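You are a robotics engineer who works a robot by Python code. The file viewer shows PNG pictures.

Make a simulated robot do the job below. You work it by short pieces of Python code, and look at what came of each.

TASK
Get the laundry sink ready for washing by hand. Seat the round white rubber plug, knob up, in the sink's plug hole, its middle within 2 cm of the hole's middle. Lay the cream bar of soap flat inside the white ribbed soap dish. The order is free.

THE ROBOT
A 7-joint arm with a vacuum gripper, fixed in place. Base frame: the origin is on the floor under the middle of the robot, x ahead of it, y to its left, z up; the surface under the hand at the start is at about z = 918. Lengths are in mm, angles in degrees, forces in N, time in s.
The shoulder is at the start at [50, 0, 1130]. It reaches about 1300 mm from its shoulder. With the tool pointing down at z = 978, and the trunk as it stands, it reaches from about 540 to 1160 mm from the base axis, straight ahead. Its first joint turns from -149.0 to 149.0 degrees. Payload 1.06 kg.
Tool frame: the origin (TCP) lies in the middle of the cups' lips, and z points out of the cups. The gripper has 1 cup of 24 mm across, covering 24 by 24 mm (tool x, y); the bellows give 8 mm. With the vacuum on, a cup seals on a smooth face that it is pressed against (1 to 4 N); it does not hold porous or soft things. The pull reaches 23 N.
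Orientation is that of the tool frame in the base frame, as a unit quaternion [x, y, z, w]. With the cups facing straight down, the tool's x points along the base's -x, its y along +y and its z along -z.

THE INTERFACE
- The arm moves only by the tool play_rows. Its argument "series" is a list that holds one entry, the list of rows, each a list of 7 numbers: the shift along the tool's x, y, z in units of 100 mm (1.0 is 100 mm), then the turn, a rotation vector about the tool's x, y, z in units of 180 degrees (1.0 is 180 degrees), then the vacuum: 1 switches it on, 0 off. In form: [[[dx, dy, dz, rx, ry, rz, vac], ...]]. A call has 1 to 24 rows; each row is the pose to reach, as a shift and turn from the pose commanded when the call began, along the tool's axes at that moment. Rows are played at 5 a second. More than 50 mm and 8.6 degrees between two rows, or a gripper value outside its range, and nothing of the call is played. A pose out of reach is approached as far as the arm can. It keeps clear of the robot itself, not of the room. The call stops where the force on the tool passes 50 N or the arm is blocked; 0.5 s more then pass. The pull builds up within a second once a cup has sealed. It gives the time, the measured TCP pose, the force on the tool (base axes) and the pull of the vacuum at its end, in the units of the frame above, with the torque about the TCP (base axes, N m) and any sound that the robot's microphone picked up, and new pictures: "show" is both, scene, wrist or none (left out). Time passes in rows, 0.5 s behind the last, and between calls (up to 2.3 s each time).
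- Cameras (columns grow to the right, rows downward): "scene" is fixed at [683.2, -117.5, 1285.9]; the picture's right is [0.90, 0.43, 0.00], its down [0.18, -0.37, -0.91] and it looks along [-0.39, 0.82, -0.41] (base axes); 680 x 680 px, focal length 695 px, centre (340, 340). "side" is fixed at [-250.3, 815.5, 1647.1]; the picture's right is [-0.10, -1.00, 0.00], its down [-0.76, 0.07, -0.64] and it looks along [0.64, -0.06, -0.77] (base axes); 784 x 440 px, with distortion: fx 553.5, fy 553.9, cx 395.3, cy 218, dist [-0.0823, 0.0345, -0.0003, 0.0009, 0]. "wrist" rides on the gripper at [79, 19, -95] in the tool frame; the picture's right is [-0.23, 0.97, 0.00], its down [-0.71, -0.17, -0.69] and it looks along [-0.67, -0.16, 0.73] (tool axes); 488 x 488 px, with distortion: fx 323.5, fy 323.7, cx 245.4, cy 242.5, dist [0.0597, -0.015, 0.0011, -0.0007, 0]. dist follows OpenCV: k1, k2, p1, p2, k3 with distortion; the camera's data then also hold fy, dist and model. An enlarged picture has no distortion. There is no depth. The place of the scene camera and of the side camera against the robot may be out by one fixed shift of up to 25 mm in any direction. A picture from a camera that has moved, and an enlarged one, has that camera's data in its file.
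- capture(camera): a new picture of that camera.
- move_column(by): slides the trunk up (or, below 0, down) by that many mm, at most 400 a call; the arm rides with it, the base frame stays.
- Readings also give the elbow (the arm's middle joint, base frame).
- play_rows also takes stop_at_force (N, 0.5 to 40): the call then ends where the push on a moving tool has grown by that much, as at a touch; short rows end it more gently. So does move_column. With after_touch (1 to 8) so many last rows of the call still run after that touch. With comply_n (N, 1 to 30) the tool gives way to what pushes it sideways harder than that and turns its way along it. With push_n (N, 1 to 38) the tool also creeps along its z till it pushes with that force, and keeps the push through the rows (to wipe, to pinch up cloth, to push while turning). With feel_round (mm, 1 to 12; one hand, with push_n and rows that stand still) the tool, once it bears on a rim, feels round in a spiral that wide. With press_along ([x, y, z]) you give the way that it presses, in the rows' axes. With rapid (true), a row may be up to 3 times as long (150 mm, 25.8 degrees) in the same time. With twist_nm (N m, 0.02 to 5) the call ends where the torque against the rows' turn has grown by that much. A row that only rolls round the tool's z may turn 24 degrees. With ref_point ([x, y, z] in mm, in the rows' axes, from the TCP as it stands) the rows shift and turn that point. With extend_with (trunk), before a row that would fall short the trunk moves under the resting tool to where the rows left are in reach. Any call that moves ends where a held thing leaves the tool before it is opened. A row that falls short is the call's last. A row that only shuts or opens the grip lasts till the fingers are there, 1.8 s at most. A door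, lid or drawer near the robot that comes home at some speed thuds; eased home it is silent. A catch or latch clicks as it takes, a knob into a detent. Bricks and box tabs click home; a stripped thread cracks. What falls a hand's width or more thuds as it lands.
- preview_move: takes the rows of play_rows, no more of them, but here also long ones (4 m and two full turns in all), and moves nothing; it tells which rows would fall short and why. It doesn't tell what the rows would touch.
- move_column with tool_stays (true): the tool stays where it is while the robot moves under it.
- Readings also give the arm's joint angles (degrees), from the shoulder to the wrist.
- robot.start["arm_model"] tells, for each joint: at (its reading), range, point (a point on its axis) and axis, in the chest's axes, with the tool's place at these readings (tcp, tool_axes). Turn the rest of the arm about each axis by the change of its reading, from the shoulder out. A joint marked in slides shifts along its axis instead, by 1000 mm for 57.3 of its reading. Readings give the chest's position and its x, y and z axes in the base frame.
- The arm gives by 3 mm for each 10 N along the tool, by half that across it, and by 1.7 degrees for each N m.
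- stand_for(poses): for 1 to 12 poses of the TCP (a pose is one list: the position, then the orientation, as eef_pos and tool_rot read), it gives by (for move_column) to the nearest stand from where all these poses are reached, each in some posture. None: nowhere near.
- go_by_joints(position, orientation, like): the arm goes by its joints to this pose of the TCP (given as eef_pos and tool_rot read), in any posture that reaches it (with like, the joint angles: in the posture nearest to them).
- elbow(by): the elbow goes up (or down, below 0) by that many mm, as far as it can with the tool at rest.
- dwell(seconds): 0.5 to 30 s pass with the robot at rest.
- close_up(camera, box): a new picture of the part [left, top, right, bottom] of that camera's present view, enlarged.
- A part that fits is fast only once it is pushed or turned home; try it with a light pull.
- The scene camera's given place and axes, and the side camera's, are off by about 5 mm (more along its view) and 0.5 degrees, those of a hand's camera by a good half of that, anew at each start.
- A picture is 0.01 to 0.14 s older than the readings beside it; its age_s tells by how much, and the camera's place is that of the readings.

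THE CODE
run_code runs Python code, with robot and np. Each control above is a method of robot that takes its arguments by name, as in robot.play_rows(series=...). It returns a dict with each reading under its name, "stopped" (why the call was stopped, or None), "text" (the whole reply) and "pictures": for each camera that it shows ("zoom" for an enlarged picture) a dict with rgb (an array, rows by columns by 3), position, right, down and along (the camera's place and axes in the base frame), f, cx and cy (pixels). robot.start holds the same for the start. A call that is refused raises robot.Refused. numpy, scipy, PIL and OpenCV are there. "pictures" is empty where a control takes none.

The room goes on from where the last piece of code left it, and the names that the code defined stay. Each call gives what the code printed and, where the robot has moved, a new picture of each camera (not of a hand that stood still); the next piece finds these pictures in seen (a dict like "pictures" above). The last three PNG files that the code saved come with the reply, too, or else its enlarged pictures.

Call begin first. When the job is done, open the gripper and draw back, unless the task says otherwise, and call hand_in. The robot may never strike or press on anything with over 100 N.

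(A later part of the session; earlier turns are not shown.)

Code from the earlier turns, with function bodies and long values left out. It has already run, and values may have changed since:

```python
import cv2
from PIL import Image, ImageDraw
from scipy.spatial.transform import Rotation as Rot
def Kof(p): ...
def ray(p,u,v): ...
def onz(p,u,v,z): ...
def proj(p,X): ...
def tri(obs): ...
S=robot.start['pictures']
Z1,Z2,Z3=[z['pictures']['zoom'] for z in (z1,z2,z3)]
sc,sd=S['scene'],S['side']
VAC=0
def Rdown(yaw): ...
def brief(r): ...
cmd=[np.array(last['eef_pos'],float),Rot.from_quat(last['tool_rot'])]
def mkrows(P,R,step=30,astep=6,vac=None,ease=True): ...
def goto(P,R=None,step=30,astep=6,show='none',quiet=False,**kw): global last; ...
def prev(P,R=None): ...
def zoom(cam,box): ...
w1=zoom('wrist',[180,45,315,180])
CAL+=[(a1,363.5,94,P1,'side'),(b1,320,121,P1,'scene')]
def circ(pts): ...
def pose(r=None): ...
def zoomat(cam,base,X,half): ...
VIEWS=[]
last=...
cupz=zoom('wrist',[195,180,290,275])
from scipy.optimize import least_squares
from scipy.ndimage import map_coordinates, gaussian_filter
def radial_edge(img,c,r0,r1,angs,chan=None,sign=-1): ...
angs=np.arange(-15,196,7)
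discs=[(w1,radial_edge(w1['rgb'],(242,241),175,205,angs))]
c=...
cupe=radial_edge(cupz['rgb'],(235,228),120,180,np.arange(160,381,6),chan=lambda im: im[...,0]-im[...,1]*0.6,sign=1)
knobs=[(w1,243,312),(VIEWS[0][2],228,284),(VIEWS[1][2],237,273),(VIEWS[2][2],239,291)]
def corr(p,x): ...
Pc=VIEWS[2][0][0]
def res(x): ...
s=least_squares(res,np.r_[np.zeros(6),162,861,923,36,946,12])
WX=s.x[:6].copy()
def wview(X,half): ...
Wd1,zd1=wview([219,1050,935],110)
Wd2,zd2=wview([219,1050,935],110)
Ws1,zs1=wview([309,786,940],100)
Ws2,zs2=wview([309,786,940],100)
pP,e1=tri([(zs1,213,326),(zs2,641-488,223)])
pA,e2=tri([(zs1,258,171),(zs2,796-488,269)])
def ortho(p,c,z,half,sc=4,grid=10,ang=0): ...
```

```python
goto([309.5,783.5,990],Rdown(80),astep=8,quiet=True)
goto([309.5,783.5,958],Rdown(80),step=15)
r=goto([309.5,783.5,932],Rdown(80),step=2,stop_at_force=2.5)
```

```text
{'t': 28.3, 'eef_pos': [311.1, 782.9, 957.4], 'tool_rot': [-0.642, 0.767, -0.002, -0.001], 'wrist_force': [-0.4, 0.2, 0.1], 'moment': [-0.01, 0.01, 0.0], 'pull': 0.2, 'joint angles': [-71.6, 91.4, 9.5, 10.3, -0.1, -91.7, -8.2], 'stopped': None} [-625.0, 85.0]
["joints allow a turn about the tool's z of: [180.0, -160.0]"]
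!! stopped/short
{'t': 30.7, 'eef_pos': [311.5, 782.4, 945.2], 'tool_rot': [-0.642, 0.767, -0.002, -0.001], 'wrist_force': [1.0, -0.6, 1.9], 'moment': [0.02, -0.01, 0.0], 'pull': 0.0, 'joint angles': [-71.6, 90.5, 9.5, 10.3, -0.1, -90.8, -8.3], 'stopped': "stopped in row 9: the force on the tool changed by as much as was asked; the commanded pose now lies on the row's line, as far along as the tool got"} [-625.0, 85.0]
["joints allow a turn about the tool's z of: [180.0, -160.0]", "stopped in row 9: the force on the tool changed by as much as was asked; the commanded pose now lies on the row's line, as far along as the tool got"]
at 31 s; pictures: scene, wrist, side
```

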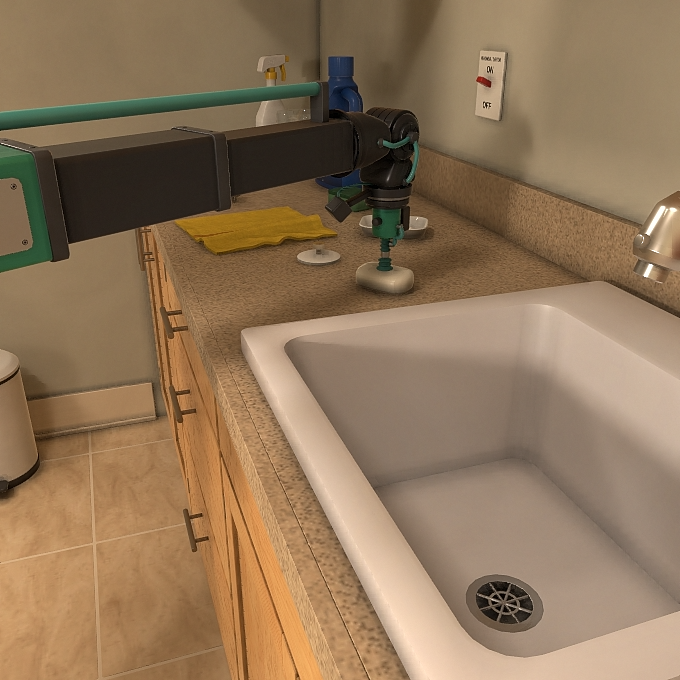

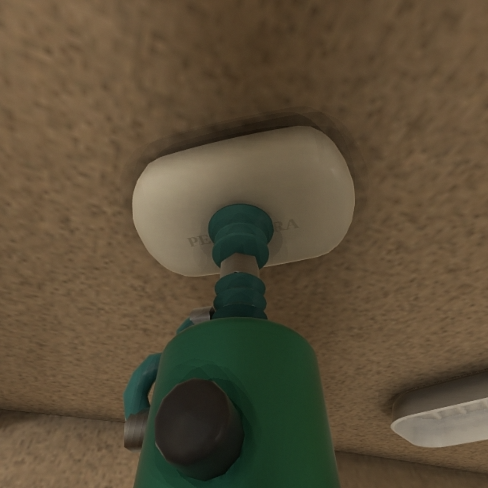

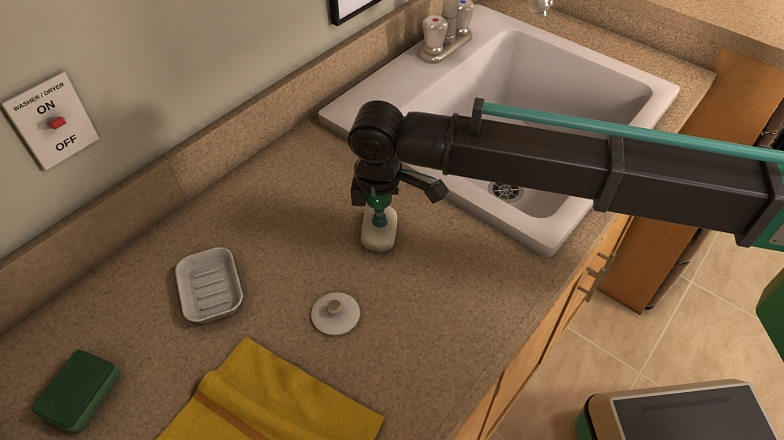

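```python
cmd[0]=np.array([309.5,783.5,945.2]); cmd[1]=Rdown(80)
def goto(P,R=None,step=30,astep=6,show='none',quiet=False,**kw):
    global last
    R=cmd[1] if R is None else R
    P=np.array(P,float)
    while True:
        rows=mkrows(P,R,step,astep)
        part=len(rows)>24
        rows=[[float(x) for x in r] for r in rows[:24]]
        r=robot.play_rows(series=[rows],show=show,**kw); last=r
        d=cmd[1].apply(np.array(rows[-1][:3])*100); rv=np.array(rows[-1][3:6])*180
        m=np.array(r['eef_pos'],float)
        if r['stopped'] and "row's line" in r['stopped'] and d@d>0:
            f=np.clip((m-cmd[0])@d/(d@d),0,1); cmd[0]=cmd[0]+f*d; cmd[1]=cmd[1]*Rot.from_rotvec(rv*f,degrees=True); break
        if r['stopped'] or np.linalg.norm(m-cmd[0]-d)>5:
            cmd[0]=m; cmd[1]=Rot.from_quat(r['tool_rot']); print('!! stopped/short'); quiet=False; break
        cmd[0]=cmd[0]+d; cmd[1]=cmd[1]*Rot.from_rotvec(rv,degrees=True)
        if not part: break
    if not quiet: brief(r)
    return r
def vac(v,n=6):
    global VAC,last
    VAC=v
    last=robot.play_rows(series=[[[0,0,0,0,0,0,v]]*n]); brief(last); return last
r=vac(1)
if r['pull']>8:
    goto(cmd[0]+[0,0,15],step=5)
    if last['pull']>8: goto([309.5,783.5,1010],step=15)
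```

```text
{'t': 32.5, 'eef_pos': [311.4, 782.6, 945.1], 'tool_rot': [-0.642, 0.767, -0.001, -0.001], 'wrist_force': [0.1, 1.3, 2.0], 'moment': [0.01, -0.04, -0.01], 'pull': 23.4, 'joint angles': [-71.6, 90.5, 9.5, 10.3, -0.1, -90.7, -8.3], 'stopped': None} [-625.0, 85.0]
['mean force: [0.39, 0.83, 1.83]', "joints allow a turn about the tool's z of: [180.0, -160.0]"]
{'t': 33.6, 'eef_pos': [310.8, 782.7, 958.6], 'tool_rot': [-0.643, 0.766, -0.002, 0.0], 'wrist_force': [0.1, 0.3, -1.4], 'moment': [0.01, 0.0, 0.0], 'pull': 22.7, 'joint angles': [-71.6, 91.5, 9.5, 10.3, -0.1, -91.7, -8.3], 'stopped': None} [-625.0, 85.0]
["joints allow a turn about the tool's z of: [180.0, -160.0]"]
{'t': 35.0, 'eef_pos': [311.4, 782.9, 1008.1], 'tool_rot': [-0.643, 0.766, -0.002, 0.0], 'wrist_force': [0.4, -0.9, -1.7], 'moment': [0.01, 0.04, -0.01], 'pull': 22.7, 'joint angles': [-71.6, 94.9, 9.6, 10.4, -0.1, -95.1, -8.3], 'stopped': None} [-625.0, 85.0]
["joints allow a turn about the tool's z of: [180.0, -160.0]"]
at 35 s; pictures: scene, wrist, side
```

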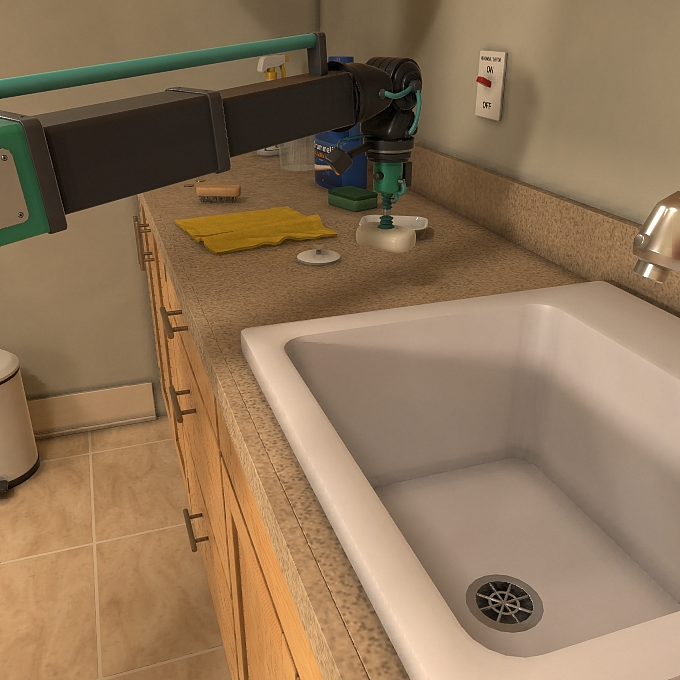

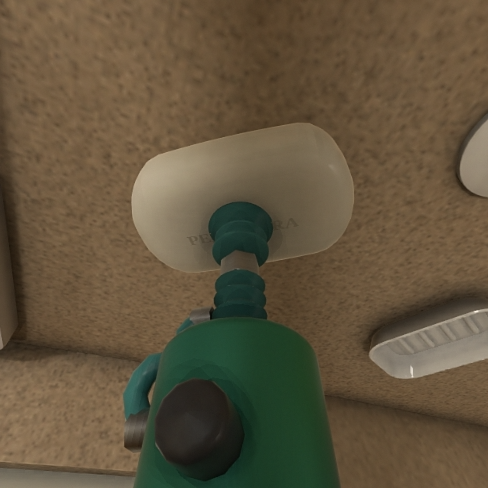

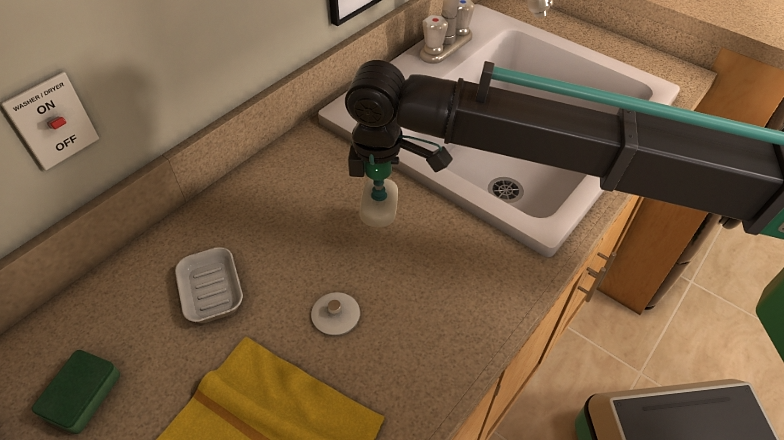

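```python
goto([220,1049,1010],Rdown(106.5),step=18,astep=3)
goto([220,1049,982],step=10)
robot.dwell(seconds=0.5)
za=zoom('side',[160,235,260,335]); zb=zoom('scene',[340,160,450,270])
```

```text
{'t': 38.8, 'eef_pos': [220.9, 1049.6, 1007.5], 'tool_rot': [0.802, -0.597, 0.002, 0.001], 'wrist_force': [0.0, 0.3, -1.3], 'moment': [0.0, 0.04, -0.02], 'pull': 22.7, 'joint angles': [-80.7, 93.8, 16.4, 17.1, -0.1, -94.0, -26.0], 'stopped': None} [-625.0, 85.0]
["joints allow a turn about the tool's z of: [190.0, -140.0]"]
{'t': 40.0, 'eef_pos': [220.0, 1048.5, 980.1], 'tool_rot': [0.802, -0.597, 0.002, 0.0], 'wrist_force': [0.4, 0.5, -0.6], 'moment': [0.01, 0.02, 0.03], 'pull': 22.9, 'joint angles': [-80.8, 92.3, 16.4, 17.1, -0.1, -92.4, -25.9], 'stopped': None} [-625.0, 85.0]
["joints allow a turn about the tool's z of: [190.0, -140.0]"]
at 41 s; pictures: scene, wrist, side, 058_zoom.png, 059_zoom.png
```

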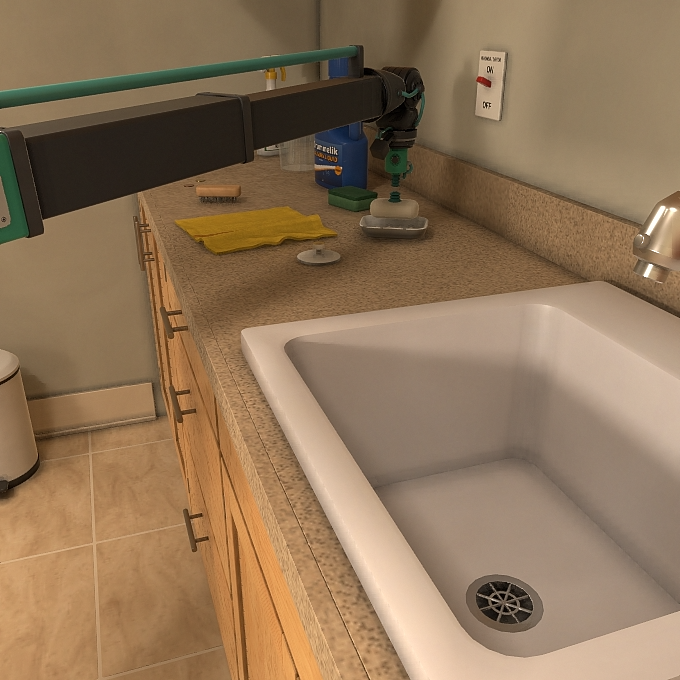

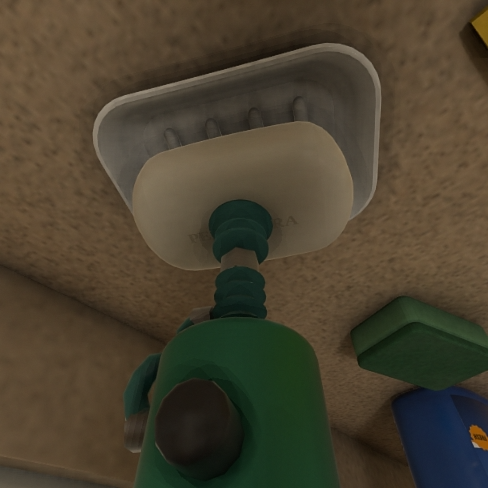

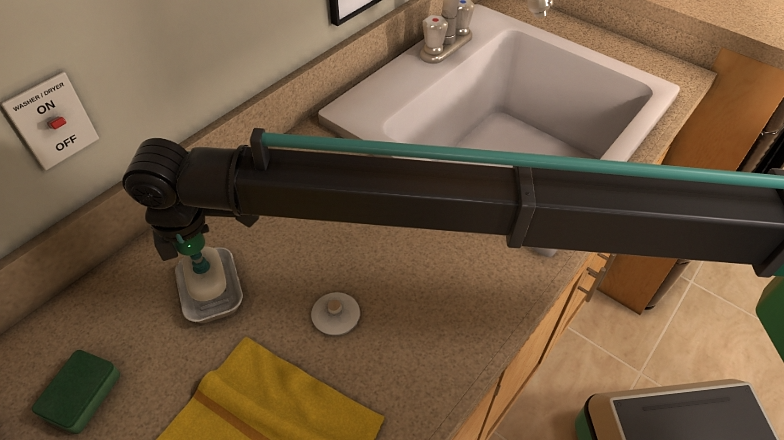

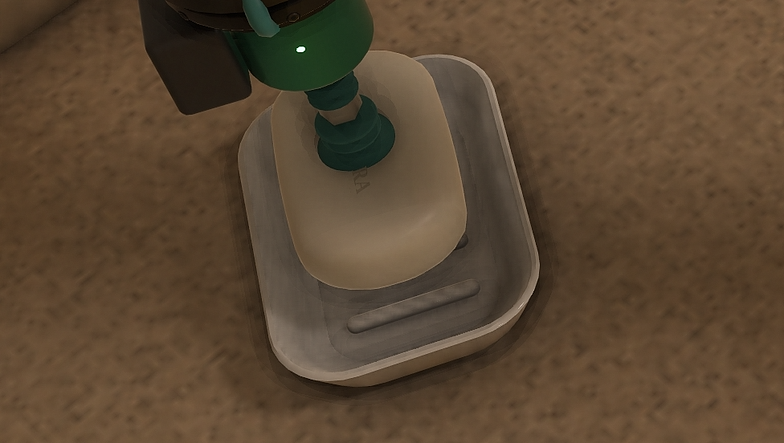

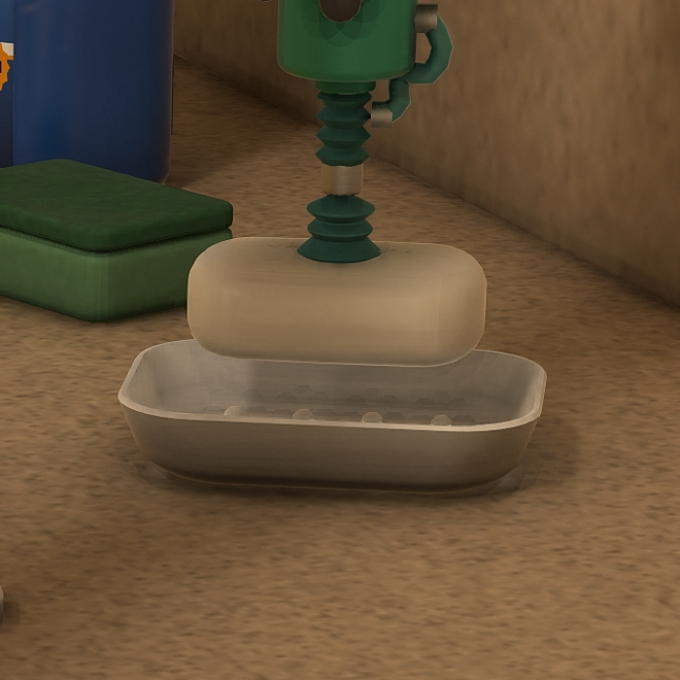

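```python
CAL+=[(za,357,141,pose()[0],'side'),(zb,340,251,pose()[0],'scene')]
goto([219.5,1049.5,968],step=7,quiet=True)
r=goto([219.5,1049.5,944],step=1.5,stop_at_force=2.5)
r=robot.dwell(seconds=0.6); brief(r)
za=zoom('side',[160,235,260,335]); zb=zoom('scene',[340,160,450,270])
```

```text
{'t': 44.5, 'eef_pos': [220.8, 1049.2, 956.2], 'tool_rot': [0.802, -0.597, 0.002, 0.0], 'wrist_force': [-0.4, 0.4, 0.1], 'moment': [0.01, 0.02, 0.01], 'pull': 23.2, 'joint angles': [-80.7, 91.1, 16.3, 17.1, -0.1, -91.2, -25.9], 'stopped': "stopped in row 10: the force on the tool changed by as much as was asked; the commanded pose now lies on the row's line, as far along as the tool got"} [-625.0, 85.0]
["joints allow a turn about the tool's z of: [190.0, -140.0]", "stopped in row 10: the force on the tool changed by as much as was asked; the commanded pose now lies on the row's line, as far along as the tool got"]
{'t': 45.1, 'eef_pos': [220.8, 1049.2, 956.1], 'tool_rot': [0.802, -0.597, 0.002, 0.0], 'wrist_force': [0.5, -0.1, -1.0], 'moment': [-0.01, 0.0, -0.01], 'pull': 22.9, 'joint angles': [-80.7, 91.1, 16.3, 17.1, -0.1, -91.2, -25.9], 'stopped': None} [-625.0, 85.0]
['mean force: [-0.26, -0.02, 0.53]']
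at 45 s; pictures: scene, wrist, side, 064_zoom.png, 065_zoom.png
```

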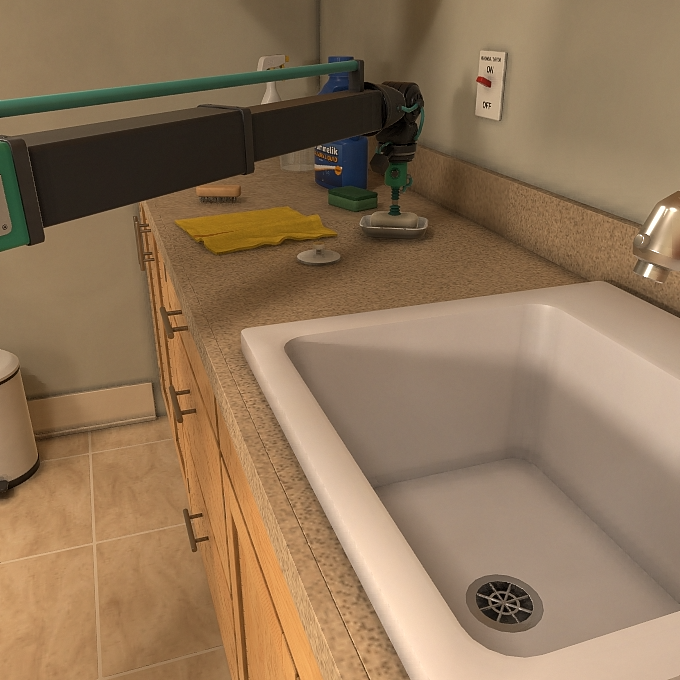

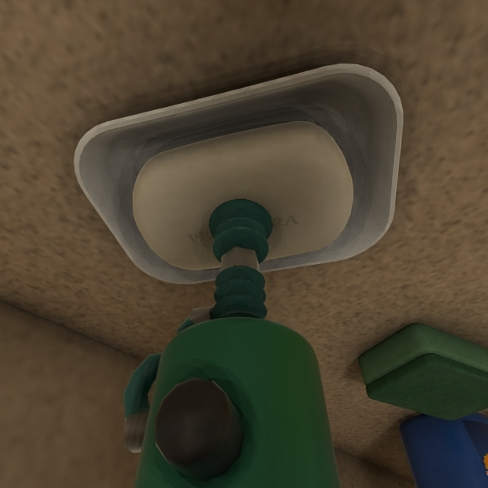

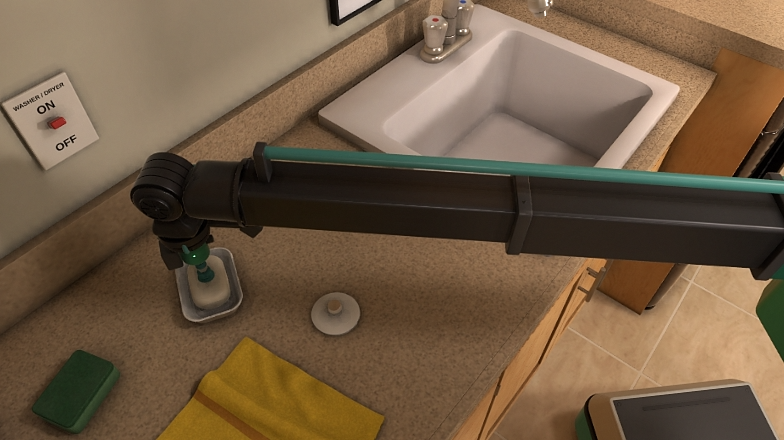

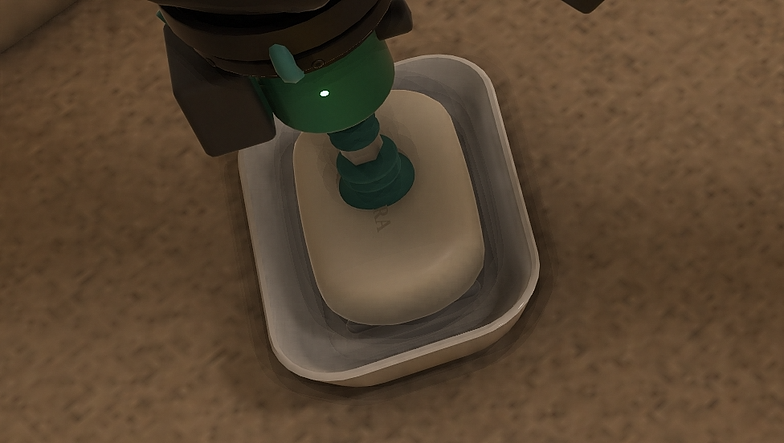

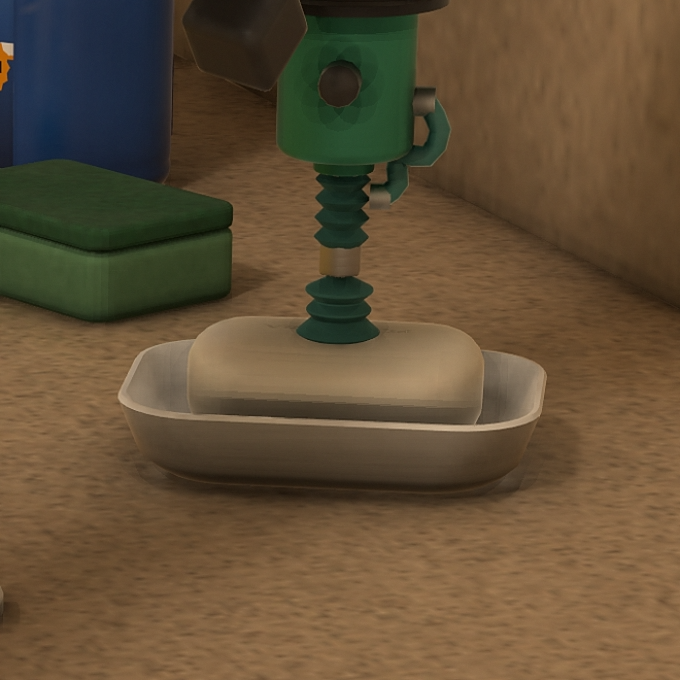

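```python
vac(0,8)
goto(cmd[0]+[0,0,15],step=4)
goto([219.5,1040,1060],step=20)
za=zoom('side',[160,235,260,335]); zb=zoom('scene',[340,160,450,270])
```

```text
{'t': 47.1, 'eef_pos': [220.8, 1049.4, 956.0], 'tool_rot': [0.802, -0.597, 0.002, 0.0], 'wrist_force': [0.7, 0.2, 0.5], 'moment': [-0.03, -0.01, 0.0], 'pull': 0.1, 'joint angles': [-80.7, 91.1, 16.3, 17.1, -0.1, -91.2, -25.9], 'stopped': None} [-625.0, 85.0]
['mean force: [0.15, -0.24, 0.3]', "joints allow a turn about the tool's z of: [190.0, -140.0]"]
{'t': 48.3, 'eef_pos': [221.2, 1049.4, 971.0], 'tool_rot': [0.802, -0.597, 0.002, 0.0], 'wrist_force': [-0.2, -0.5, -0.8], 'moment': [0.02, -0.06, -0.01], 'pull': 0.0, 'joint angles': [-80.7, 91.8, 16.4, 17.1, -0.1, -92.0, -25.9], 'stopped': None} [-625.0, 85.0]
["joints allow a turn about the tool's z of: [190.0, -140.0]"]
{'t': 50.0, 'eef_pos': [219.9, 1039.2, 1060.6], 'tool_rot': [0.802, -0.597, 0.002, 0.0], 'wrist_force': [-0.4, -1.1, 0.2], 'moment': [-0.01, 0.0, 0.0], 'pull': 0.1, 'joint angles': [-80.7, 96.7, 16.3, 17.0, -0.1, -96.8, -25.9], 'stopped': None} [-625.0, 85.0]
["joints allow a turn about the tool's z of: [190.0, -140.0]"]
at 50 s; pictures: scene, wrist, side, 070_zoom.png, 071_zoom.png
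```

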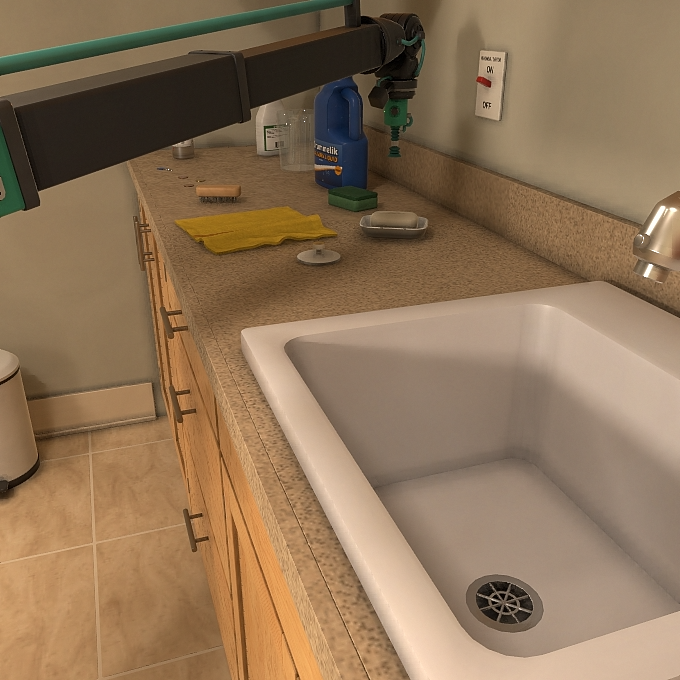

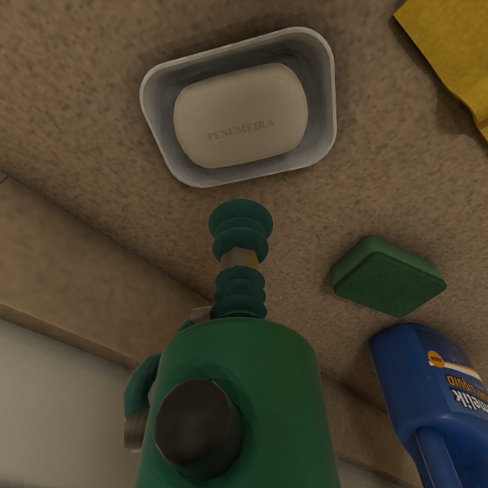

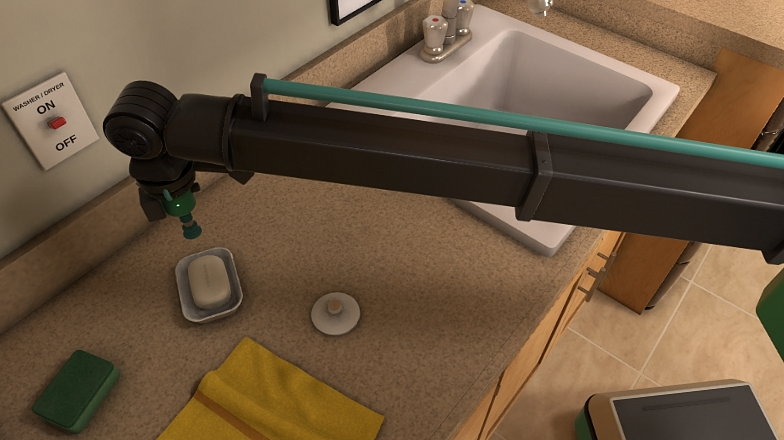

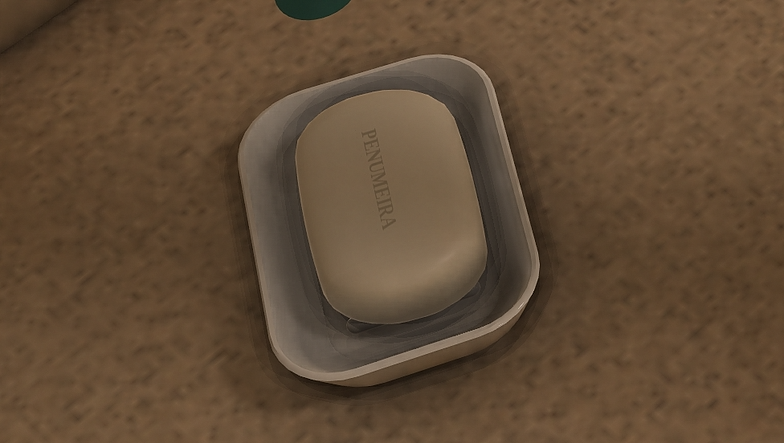

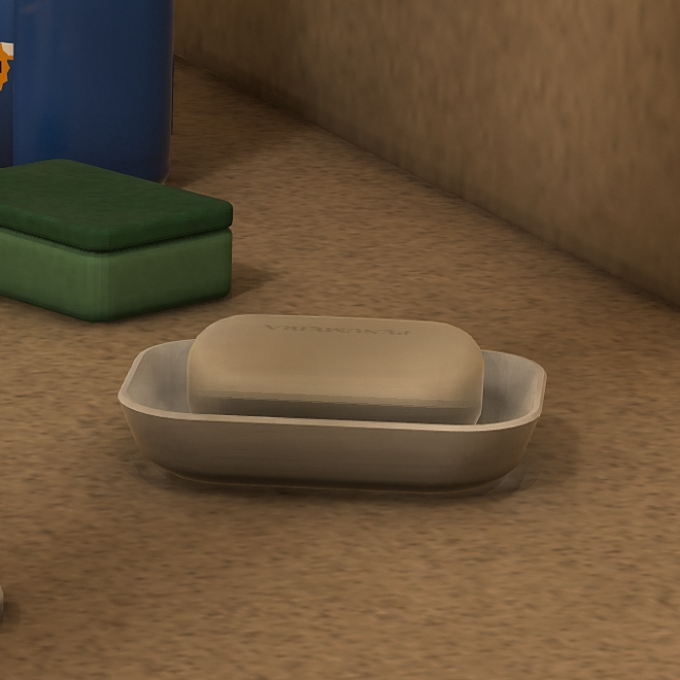

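```python
# calibrate fixed cameras: shared shift + per-camera small shift/rotation
def corrF(p,x,name):
    q=dict(p); k=3 if name=='scene' else 9
    q['position']=np.array(p['position'])+x[:3]+x[k:k+3]
    Rr=Rot.from_rotvec(x[k+3:k+6],degrees=True)
    for a_ in ('right','down','along'): q[a_]=Rr.apply(p[a_])
    return q
PAIRS=[((Z3,335,325),(S['side'],506,189))]
def fitF():
    def res(x):
        r=[]
        for p,u,v,X,name in CAL:
            o,d=ray(corrF(p,x,name),u,v); e=(X-o)-d*((X-o)@d); r+=list(e/1.0)
        for A_,B_ in PAIRS:
            X,e=tri([(corrF(A_[0],x,'scene'),*A_[1:]),(corrF(B_[0],x,'side'),*B_[1:])]); r.append(e[0]*2/1.5)
        r+=list(x[:3]/14)+list(x[3:6]/5)+list(x[6:9]/0.5)+list(x[9:12]/5)+list(x[12:15]/0.5)
        return np.array(r)
    s=least_squares(res,np.zeros(15)); print(s.x,(s.fun**2).sum()); return s.x
FX=fitF()
def FS(p): return corrF(p,FX,'scene')
def FD(p): return corrF(p,FX,'side')
print('spout',tri([(FS(sc),651,275),(FD(sd),540,10)]))
print('drain',tri([(FS(Z3),335,325),(FD(sd),506,189)]))
k1=zoom('scene',[225,300,335,410]); k2=zoom('side',[490,195,600,257]); k3=zoom('scene',[570,180,680,330])
```

```text
[-10.91  -0.63  -6.27  -2.34  -0.55   1.23  -0.64  -0.24   0.02   0.95
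   0.47  -2.03  -0.35   0.2    0.08] 6.837558945698059
spout (array([ 668.49,  449.27, 1101.22]), [3.090595286715853, 3.090595286715492])
drain (array([585.51, 471.25, 700.64]), [0.020153466370813403, 0.02015346637092143])
at 50 s; pictures: 073_zoom.png, 074_zoom.png, 075_zoom.png
```

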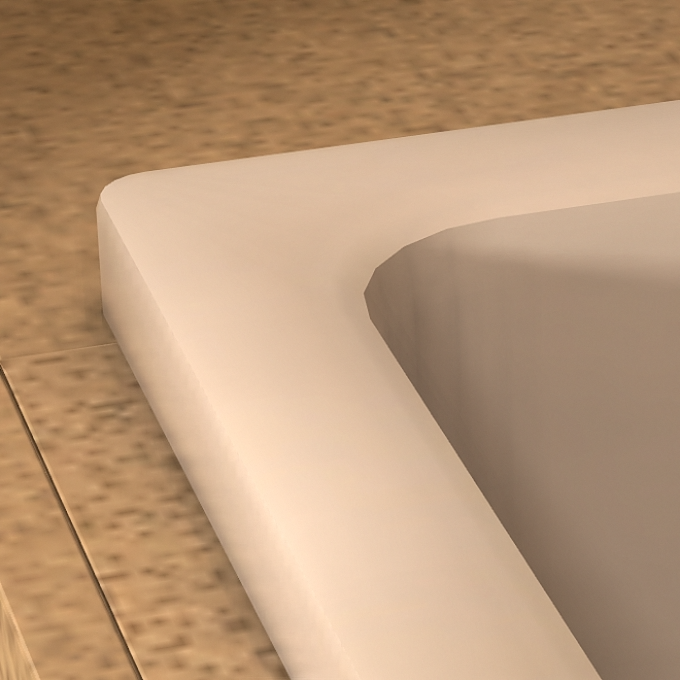

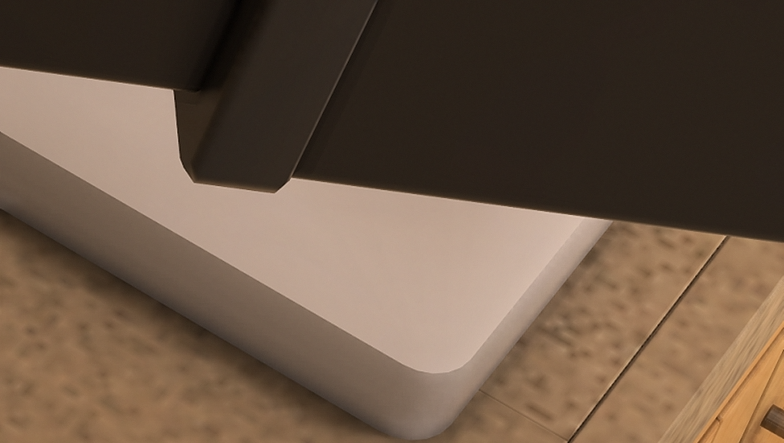

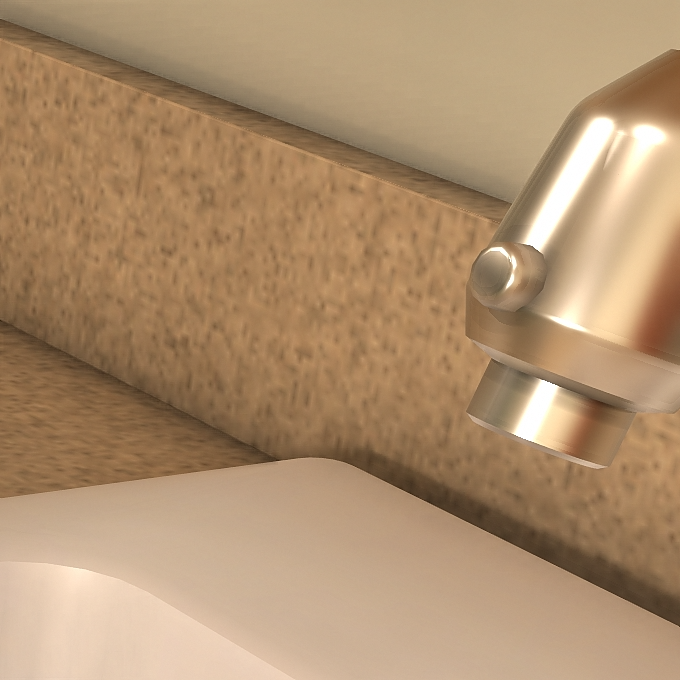

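```python
print('corner top',tri([(FS(k1),104,192),(FD(k2),437,373)]))
print('corner bot',tri([(FS(k1),105,312),(FD(k2),417,440)]))
print('corner bot on 918', onz(FS(k1),104,316,918), onz(FD(k2),417,440,918))
for zr in (938,943):
    print(zr)
    print(' inner front scene',[onz(FS(k1),u,v,zr) for u,v in [(372,320),(600,679)]], onz(FS(sc),460,622,zr))
    print(' inner front side',[onz(FD(c),u,v,zr) for u,v in [(402,347),(560,164)]])
    print(' outer front side',[onz(FD(c),u,v,zr) for u,v in [(404,405),(570,196)]])
    print(' inner left',[onz(FD(c),u,v,zr) for u,v in [(140,230),(355,350)]], [onz(FS(sc),u,v,zr) for u,v in [(305,335),(525,305)]])
    print(' inner right',[onz(FD(c),u,v,zr) for u,v in [(352,62),(553,144)]])
    print(' inner back',[onz(FD(c),u,v,zr) for u,v in [(137,205),(322,64)]])
print(robot.stand_for(poses=[[585,471,705,0,1,0,0]]))
```

```text
corner top (array([236.73, 514.47, 941.63]), [0.9095224878740026, 0.909522487874028])
corner bot (array([236.17, 513.33, 916.33]), [1.1530320524897366, 1.153032052489664])
corner bot on 918 [238.45 507.62 918.  ] [236.05 514.65 918.  ]
938
 inner front scene [array([307.49, 492.82, 938.  ]), array([403.46, 396.23, 938.  ])] [598.94 202.18 938.  ]
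Traceback (most recent call last):
  File "code17", line 8, in <module>
    print(' inner front side',[onz(FD(c),u,v,zr) for u,v in [(402,347),(560,164)]])
                                   ~~^^^
  File "code16", line 22, in FD
    def FD(p): return corrF(p,FX,'side')
                      ~~~~~^^^^^^^^^^^^^
  File "code16", line 4, in corrF
    q=dict(p); k=3 if name=='scene' else 9
TypeError: cannot convert dictionary update sequence element #0 to a sequence
at 50 s; pictures: none, as the robot has not moved
```

```python
zr=942
print(' inner front scene',[onz(FS(k1),u,v,zr) for u,v in [(372,320),(600,679)]], onz(FS(sc),460,622,zr))
print(' inner front side',[onz(FD(sd),u,v,zr) for u,v in [(551,211),(652,96)]])
print(' outer front side',[onz(FD(sd),u,v,zr) for u,v in [(555,249),(679,93)]])
print(' inner left',[onz(FD(sd),u,v,zr) for u,v in [(388,141),(525,214)]], [onz(FS(sc),u,v,zr) for u,v in [(305,335),(525,305)]])
print(' inner right',[onz(FD(sd),u,v,zr) for u,v in [(520,31),(648,84)]])
print(' inner back',[onz(FD(sd),u,v,zr) for u,v in [(386,124),(503,32)]])
print(robot.stand_for(poses=[[585,471,705,0,1,0,0]])['text'])
r=robot.move_column(by=85); brief(r); last=r
print(r['chest position'])
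```

```text
inner front scene [array([311.72, 485.68, 942.  ]), array([406.57, 390.23, 942.  ])] [599.77 198.44 942.  ]
 inner front side [array([312.02, 495.28, 942.  ]), array([600.41, 196.12, 942.  ])]
 outer front side [array([233.92, 510.61, 942.  ]), array([606.44, 133.33, 942.  ])]
 inner left [array([507.  , 752.12, 942.  ]), array([309.44, 540.69, 942.  ])] [array([310.29, 535.19, 942.  ]), array([523.95, 741.42, 942.  ])]
 inner right [array([860.29, 412.97, 942.  ]), array([640.77, 188.23, 942.  ])]
 inner back [array([555.41, 751.84, 942.  ]), array([858.68, 453.95, 942.  ])]
by: 0.0
{'t': 51.7, 'eef_pos': [221.1, 1040.7, 1145.2], 'tool_rot': [0.802, -0.597, 0.002, 0.0], 'wrist_force': [-1.2, 0.7, -1.0], 'moment': [-0.01, 0.01, 0.01], 'pull': 0.0, 'joint angles': [-80.7, 96.8, 16.3, 17.0, -0.2, -96.9, -26.0], 'stopped': None} [-710.0, 0.0]
[-0.8, -0.3, 1212.8]
at 52 s; pictures: scene, wrist, side
```

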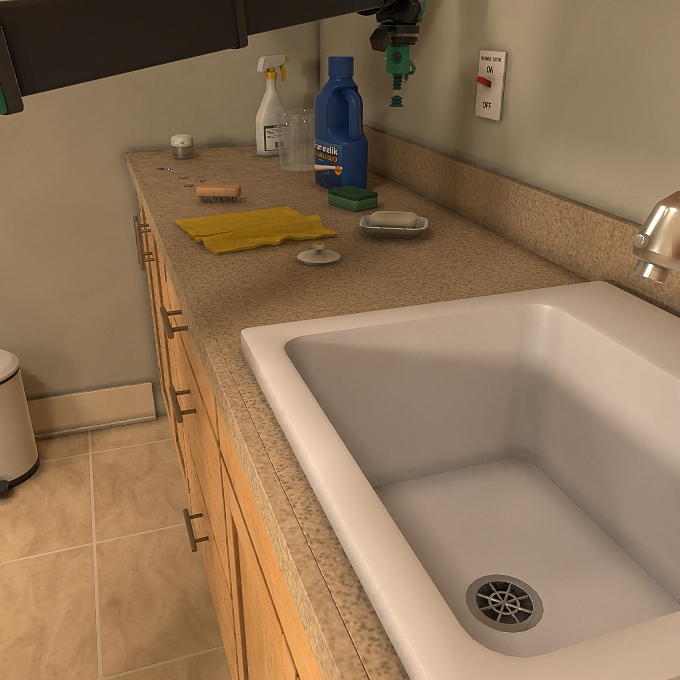

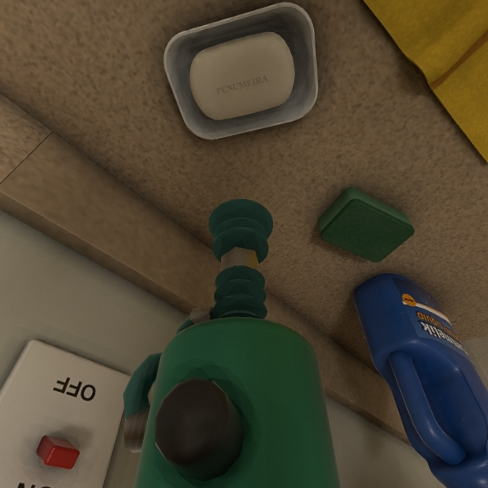

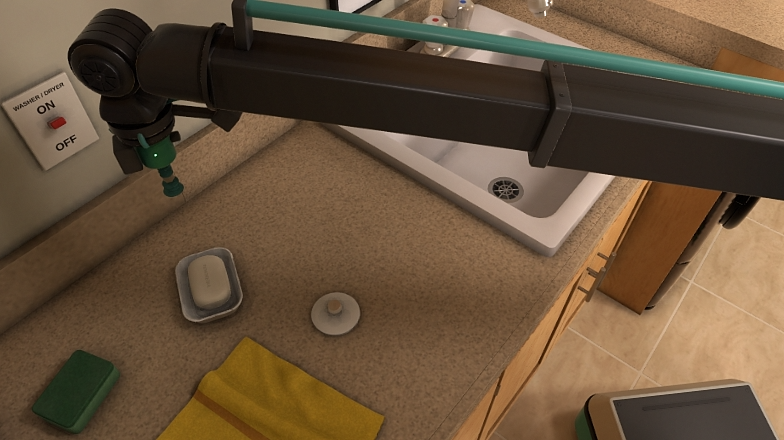

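```python
cmd[0]=cmd[0]+[0,0,85]
def NT(n,t,z): return np.array([(n+t)*np.sqrt(.5),(n-t)*np.sqrt(.5),z])
def toNT(p): return np.array([(p[0]+p[1])*np.sqrt(.5),(p[0]-p[1])*np.sqrt(.5),p[2]])
goto([330,760,1120],Rdown(40),astep=7,quiet=True)
goto(NT(735,-30,1050),Rdown(-31.5),astep=7)
robot.dwell(seconds=0.5)
Wk1,zk1=wview([585,471,700],45)
```

```text
{'t': 57.3, 'eef_pos': [499.0, 539.4, 1051.3], 'tool_rot': [0.27, 0.963, 0.0, 0.001], 'wrist_force': [0.6, 0.3, 0.3], 'moment': [0.0, -0.03, -0.01], 'pull': 0.2, 'joint angles': [-50.2, 92.5, 6.1, 6.7, -0.1, -92.5, 81.6], 'stopped': None} [-710.0, 0.0]
["joints allow a turn about the tool's z of: [90.0, -250.0]"]
at 58 s; pictures: scene, wrist, side, 083_zoom.png
```

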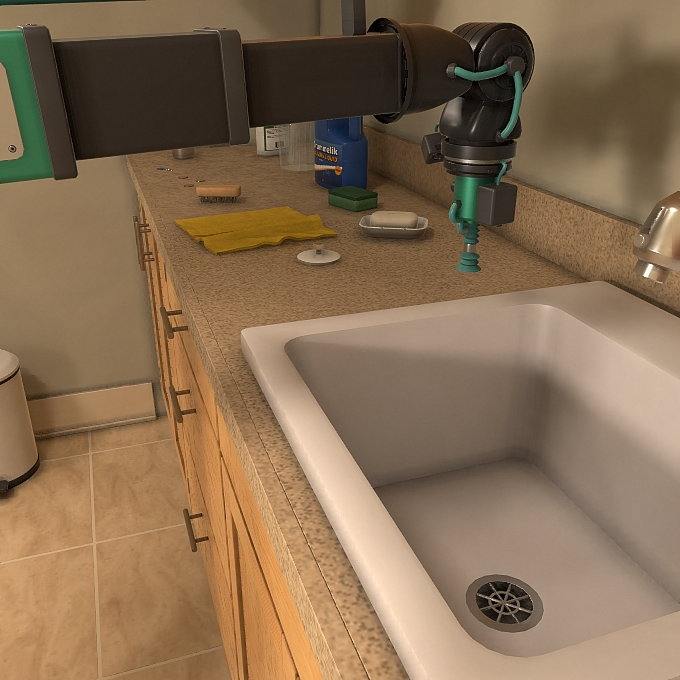

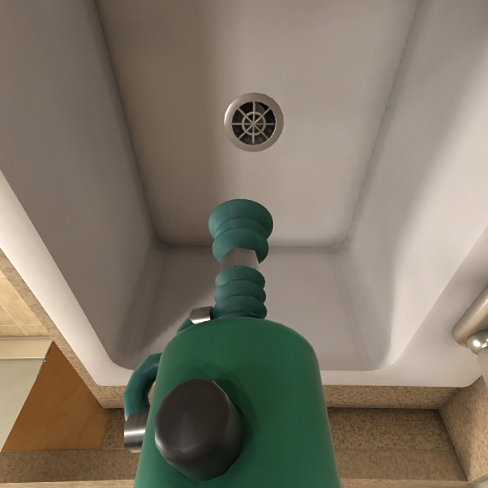

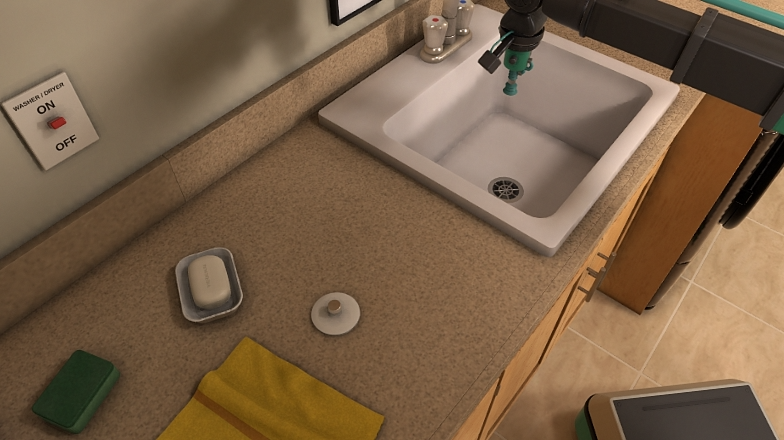

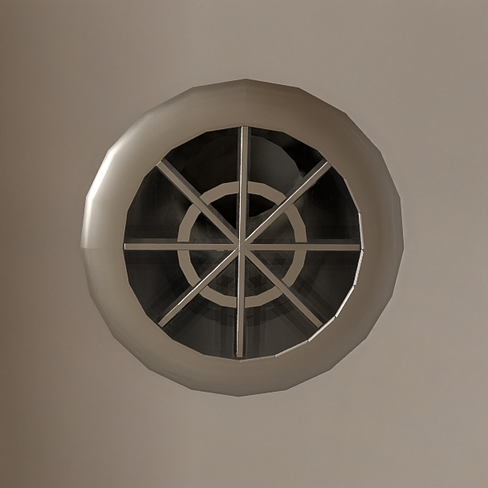

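```python
R2=last; P2=pose()[0]
bm1=zoom('scene',[200,0,560,300]); cz1=zoom('scene',[415,200,525,310]); cz2=zoom('side',[450,55,570,123])
print(P2,last['chest position'],last['elbow'])
```

```text
[ 499.   539.4 1051.3] [-0.9, -0.6, 1212.9] [435.4, 461.6, 1240.0]
at 58 s; pictures: 085_zoom.png, 086_zoom.png, 087_zoom.png
```

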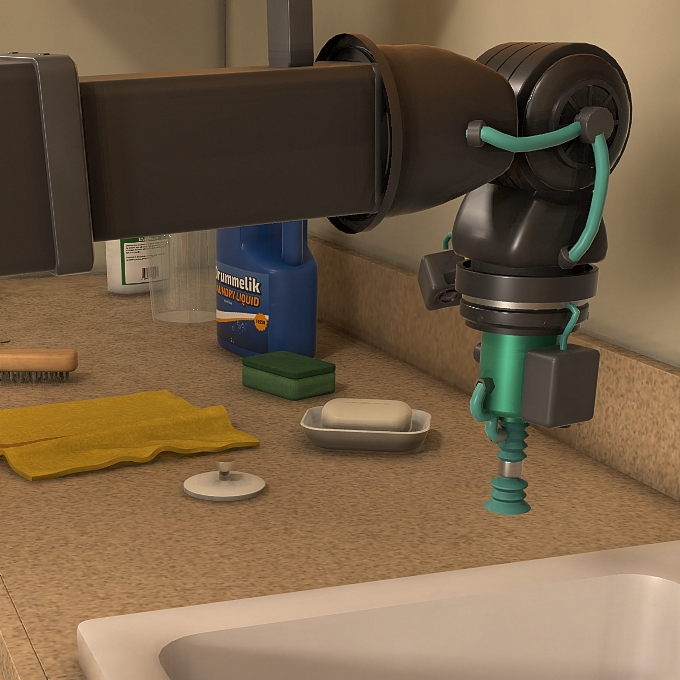

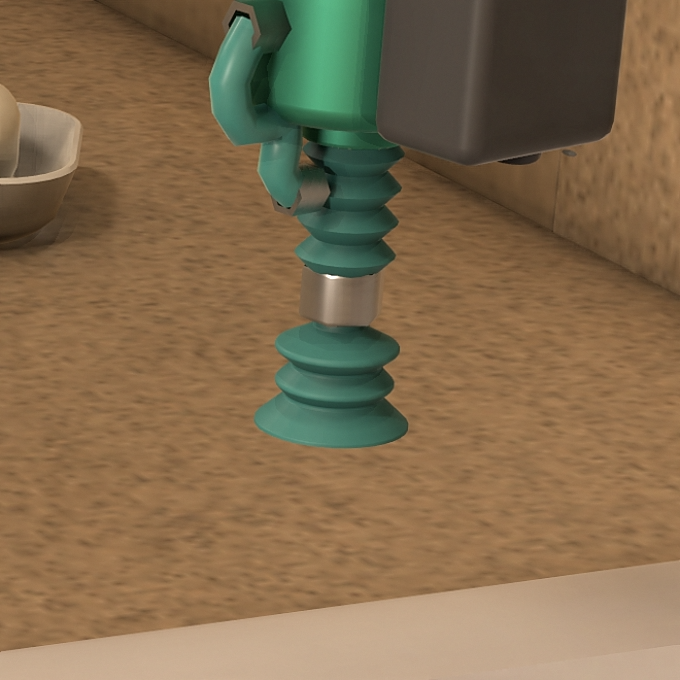

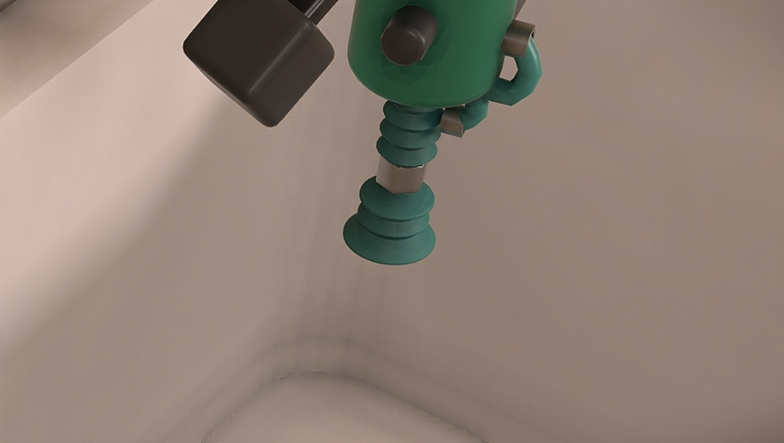

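```python
CAL+=[(cz1,331.5,422,P2,'scene'),(cz2,389.5,236,P2,'side')]
FX=fitF()
print('drain',tri([(FS(Z3),335,325),(FD(sd),506,189),(zk1,241.5,246.5)]))
def boomframe(r):
    P,R=pose(r); Wr=P-R.apply([0,0,193.]); Sh=np.array(r['chest position'])+[50,0,0]
    ax=(Wr-Sh)/np.linalg.norm(Wr-Sh); lat=np.cross([0,0,1],ax); lat/=np.linalg.norm(lat); up=np.cross(ax,lat)
    return Sh,Wr,ax,lat,up
Sh,Wr,ax,lat,up=boomframe(R2)
def inboom(p,u,v,latoff):
    o,d=ray(p,u,v); s=(latoff-(o-Wr)@lat)/(d@lat); X=o+s*d; return np.array([(X-Wr)@ax,(X-Wr)@up])
for name,(u,v) in dict(tube_bot1=(95,241),tube_bot2=(370,213),tube_top1=(82,78),tube_top2=(370,64),col_bot=(85,273),col_bot2=(58,275),col_top=(60,55),t2bot=(5,275),ring_bot=(352,234),ring_top=(350,34)).items():
    print(name,[inboom(FS(bm1),u,v,l) for l in (-35,-25,0)])
print(np.linalg.norm(Wr-Sh))
print('rim inner wrist',[toNT(onz(Wk1,u,v,942)) for u,v in [(0,168),(50,262),(100,345)]])
print('rim inner scene',[toNT(onz(FS(k1),u,v,942)) for u,v in [(372,320),(600,679)]])
print('corner top',tri([(FS(k1),104,192),(FD(k2),437,373)]))
```

```text
[-11.31  -0.13  -6.58  -1.1   -0.89   1.44  -0.61  -0.29   0.07  -0.34
   0.88  -2.28  -0.44   0.07   0.07] 7.432587318205699
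drain (array([585.97, 472.05, 700.85]), [0.48609832578055095, 2.082217418552427, 2.252011857113913])
tube_bot1 [array([-234.12,  -27.58]), array([-231.05,  -29.15]), array([-223.35,  -33.09])]
tube_bot2 [array([-110.15,  -28.59]), array([-104.68,  -30.19]), array([-91.  , -34.18])]
tube_top1 [array([-233.21,   31.88]), array([-230.11,   31.45]), array([-222.37,   30.38])]
tube_top2 [array([-109.77,   30.22]), array([-104.3 ,   29.76]), array([-90.61,  28.61])]
col_bot [array([-239.51,  -39.4 ]), array([-236.53,  -41.2 ]), array([-229.1 ,  -45.71])]
col_bot2 [array([-250.62,  -38.93]), array([-247.86,  -40.72]), array([-240.96,  -45.21])]
col_top [array([-240.87,   40.19]), array([-237.92,   39.93]), array([-230.56,   39.26])]
t2bot [array([-271.74,  -36.55]), array([-269.39,  -38.3 ]), array([-263.51,  -42.67])]
ring_bot [array([-119.01,  -36.45]), array([-113.72,  -38.19]), array([-100.47,  -42.56])]
ring_top [array([-118.91,   41.83]), array([-113.61,   41.6 ]), array([-100.35,   41.01])]
703.4019052901415
rim inner wrist [array([566.61,   9.05, 942.  ]), array([561.92, 103.37, 942.  ]), array([563.37, 246.6 , 942.  ])]
rim inner scene [array([ 564.2, -122.4,  942. ]), array([563.91,  12.08, 942.  ])]
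corner top (array([237.46, 513.88, 941.67]), [0.7576020769478717, 0.7576020769480382])
at 58 s; pictures: none, as the robot has not moved
```

```python
def clearance(P,R,chest=(-0.9,-0.6,1212.9)):
    Wr=np.array(P)-R.apply([0,0,193.]); Sh=np.array(chest)+[50,0,0]
    ax=(Wr-Sh)/np.linalg.norm(Wr-Sh); lat=np.cross([0,0,1],ax); lat/=np.linalg.norm(lat); up=np.cross(ax,lat)
    best=1e9
    for t in np.arange(-160,320,2.):
        q=NT(565,t,942.5)-Wr
        if abs(q@lat)<32: best=min(best,-(q@up)-30)
    return round(best,1)
print(clearance(NT(760,10,800),Rdown(-31.5)),clearance(NT(771,81,706),Rdown(-31.5)))
goto(NT(750,-10,900),step=25,quiet=True)
goto(NT(755,10,800),step=20)
robot.dwell(seconds=0.5)
Wk2,zk2=wview([586,472,700],75)
goto(NT(760,80,790),step=15)
last=robot.dwell(seconds=0.5)
Wk3,zk3=wview([586,472,700],85)
P3=pose()[0]
cz3=zoomat('scene',FS(sc),P3,55)
```

```text
74.6 10.0
{'t': 61.7, 'eef_pos': [542.4, 526.6, 802.2], 'tool_rot': [0.271, 0.963, 0.0, 0.001], 'wrist_force': [0.1, 0.2, 0.0], 'moment': [0.0, 0.0, 0.02], 'pull': 0.1, 'joint angles': [-46.9, 73.2, 7.6, 8.1, -0.1, -73.2, 78.3], 'stopped': None} [-710.0, 0.0]
["joints allow a turn about the tool's z of: [90.0, -250.0]"]
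{'t': 63.7, 'eef_pos': [595.7, 479.4, 792.7], 'tool_rot': [0.271, 0.963, 0.0, 0.001], 'wrist_force': [0.0, 0.0, 0.2], 'moment': [-0.03, -0.01, -0.03], 'pull': 0.0, 'joint angles': [-41.3, 72.6, 7.8, 8.3, 0.0, -72.7, 72.7], 'stopped': None} [-710.0, 0.0]
["joints allow a turn about the tool's z of: [100.0, -240.0]"]
at 64 s; pictures: scene, wrist, side, 092_zoom.png, 096_zoom.png, 097_zoom.png
```

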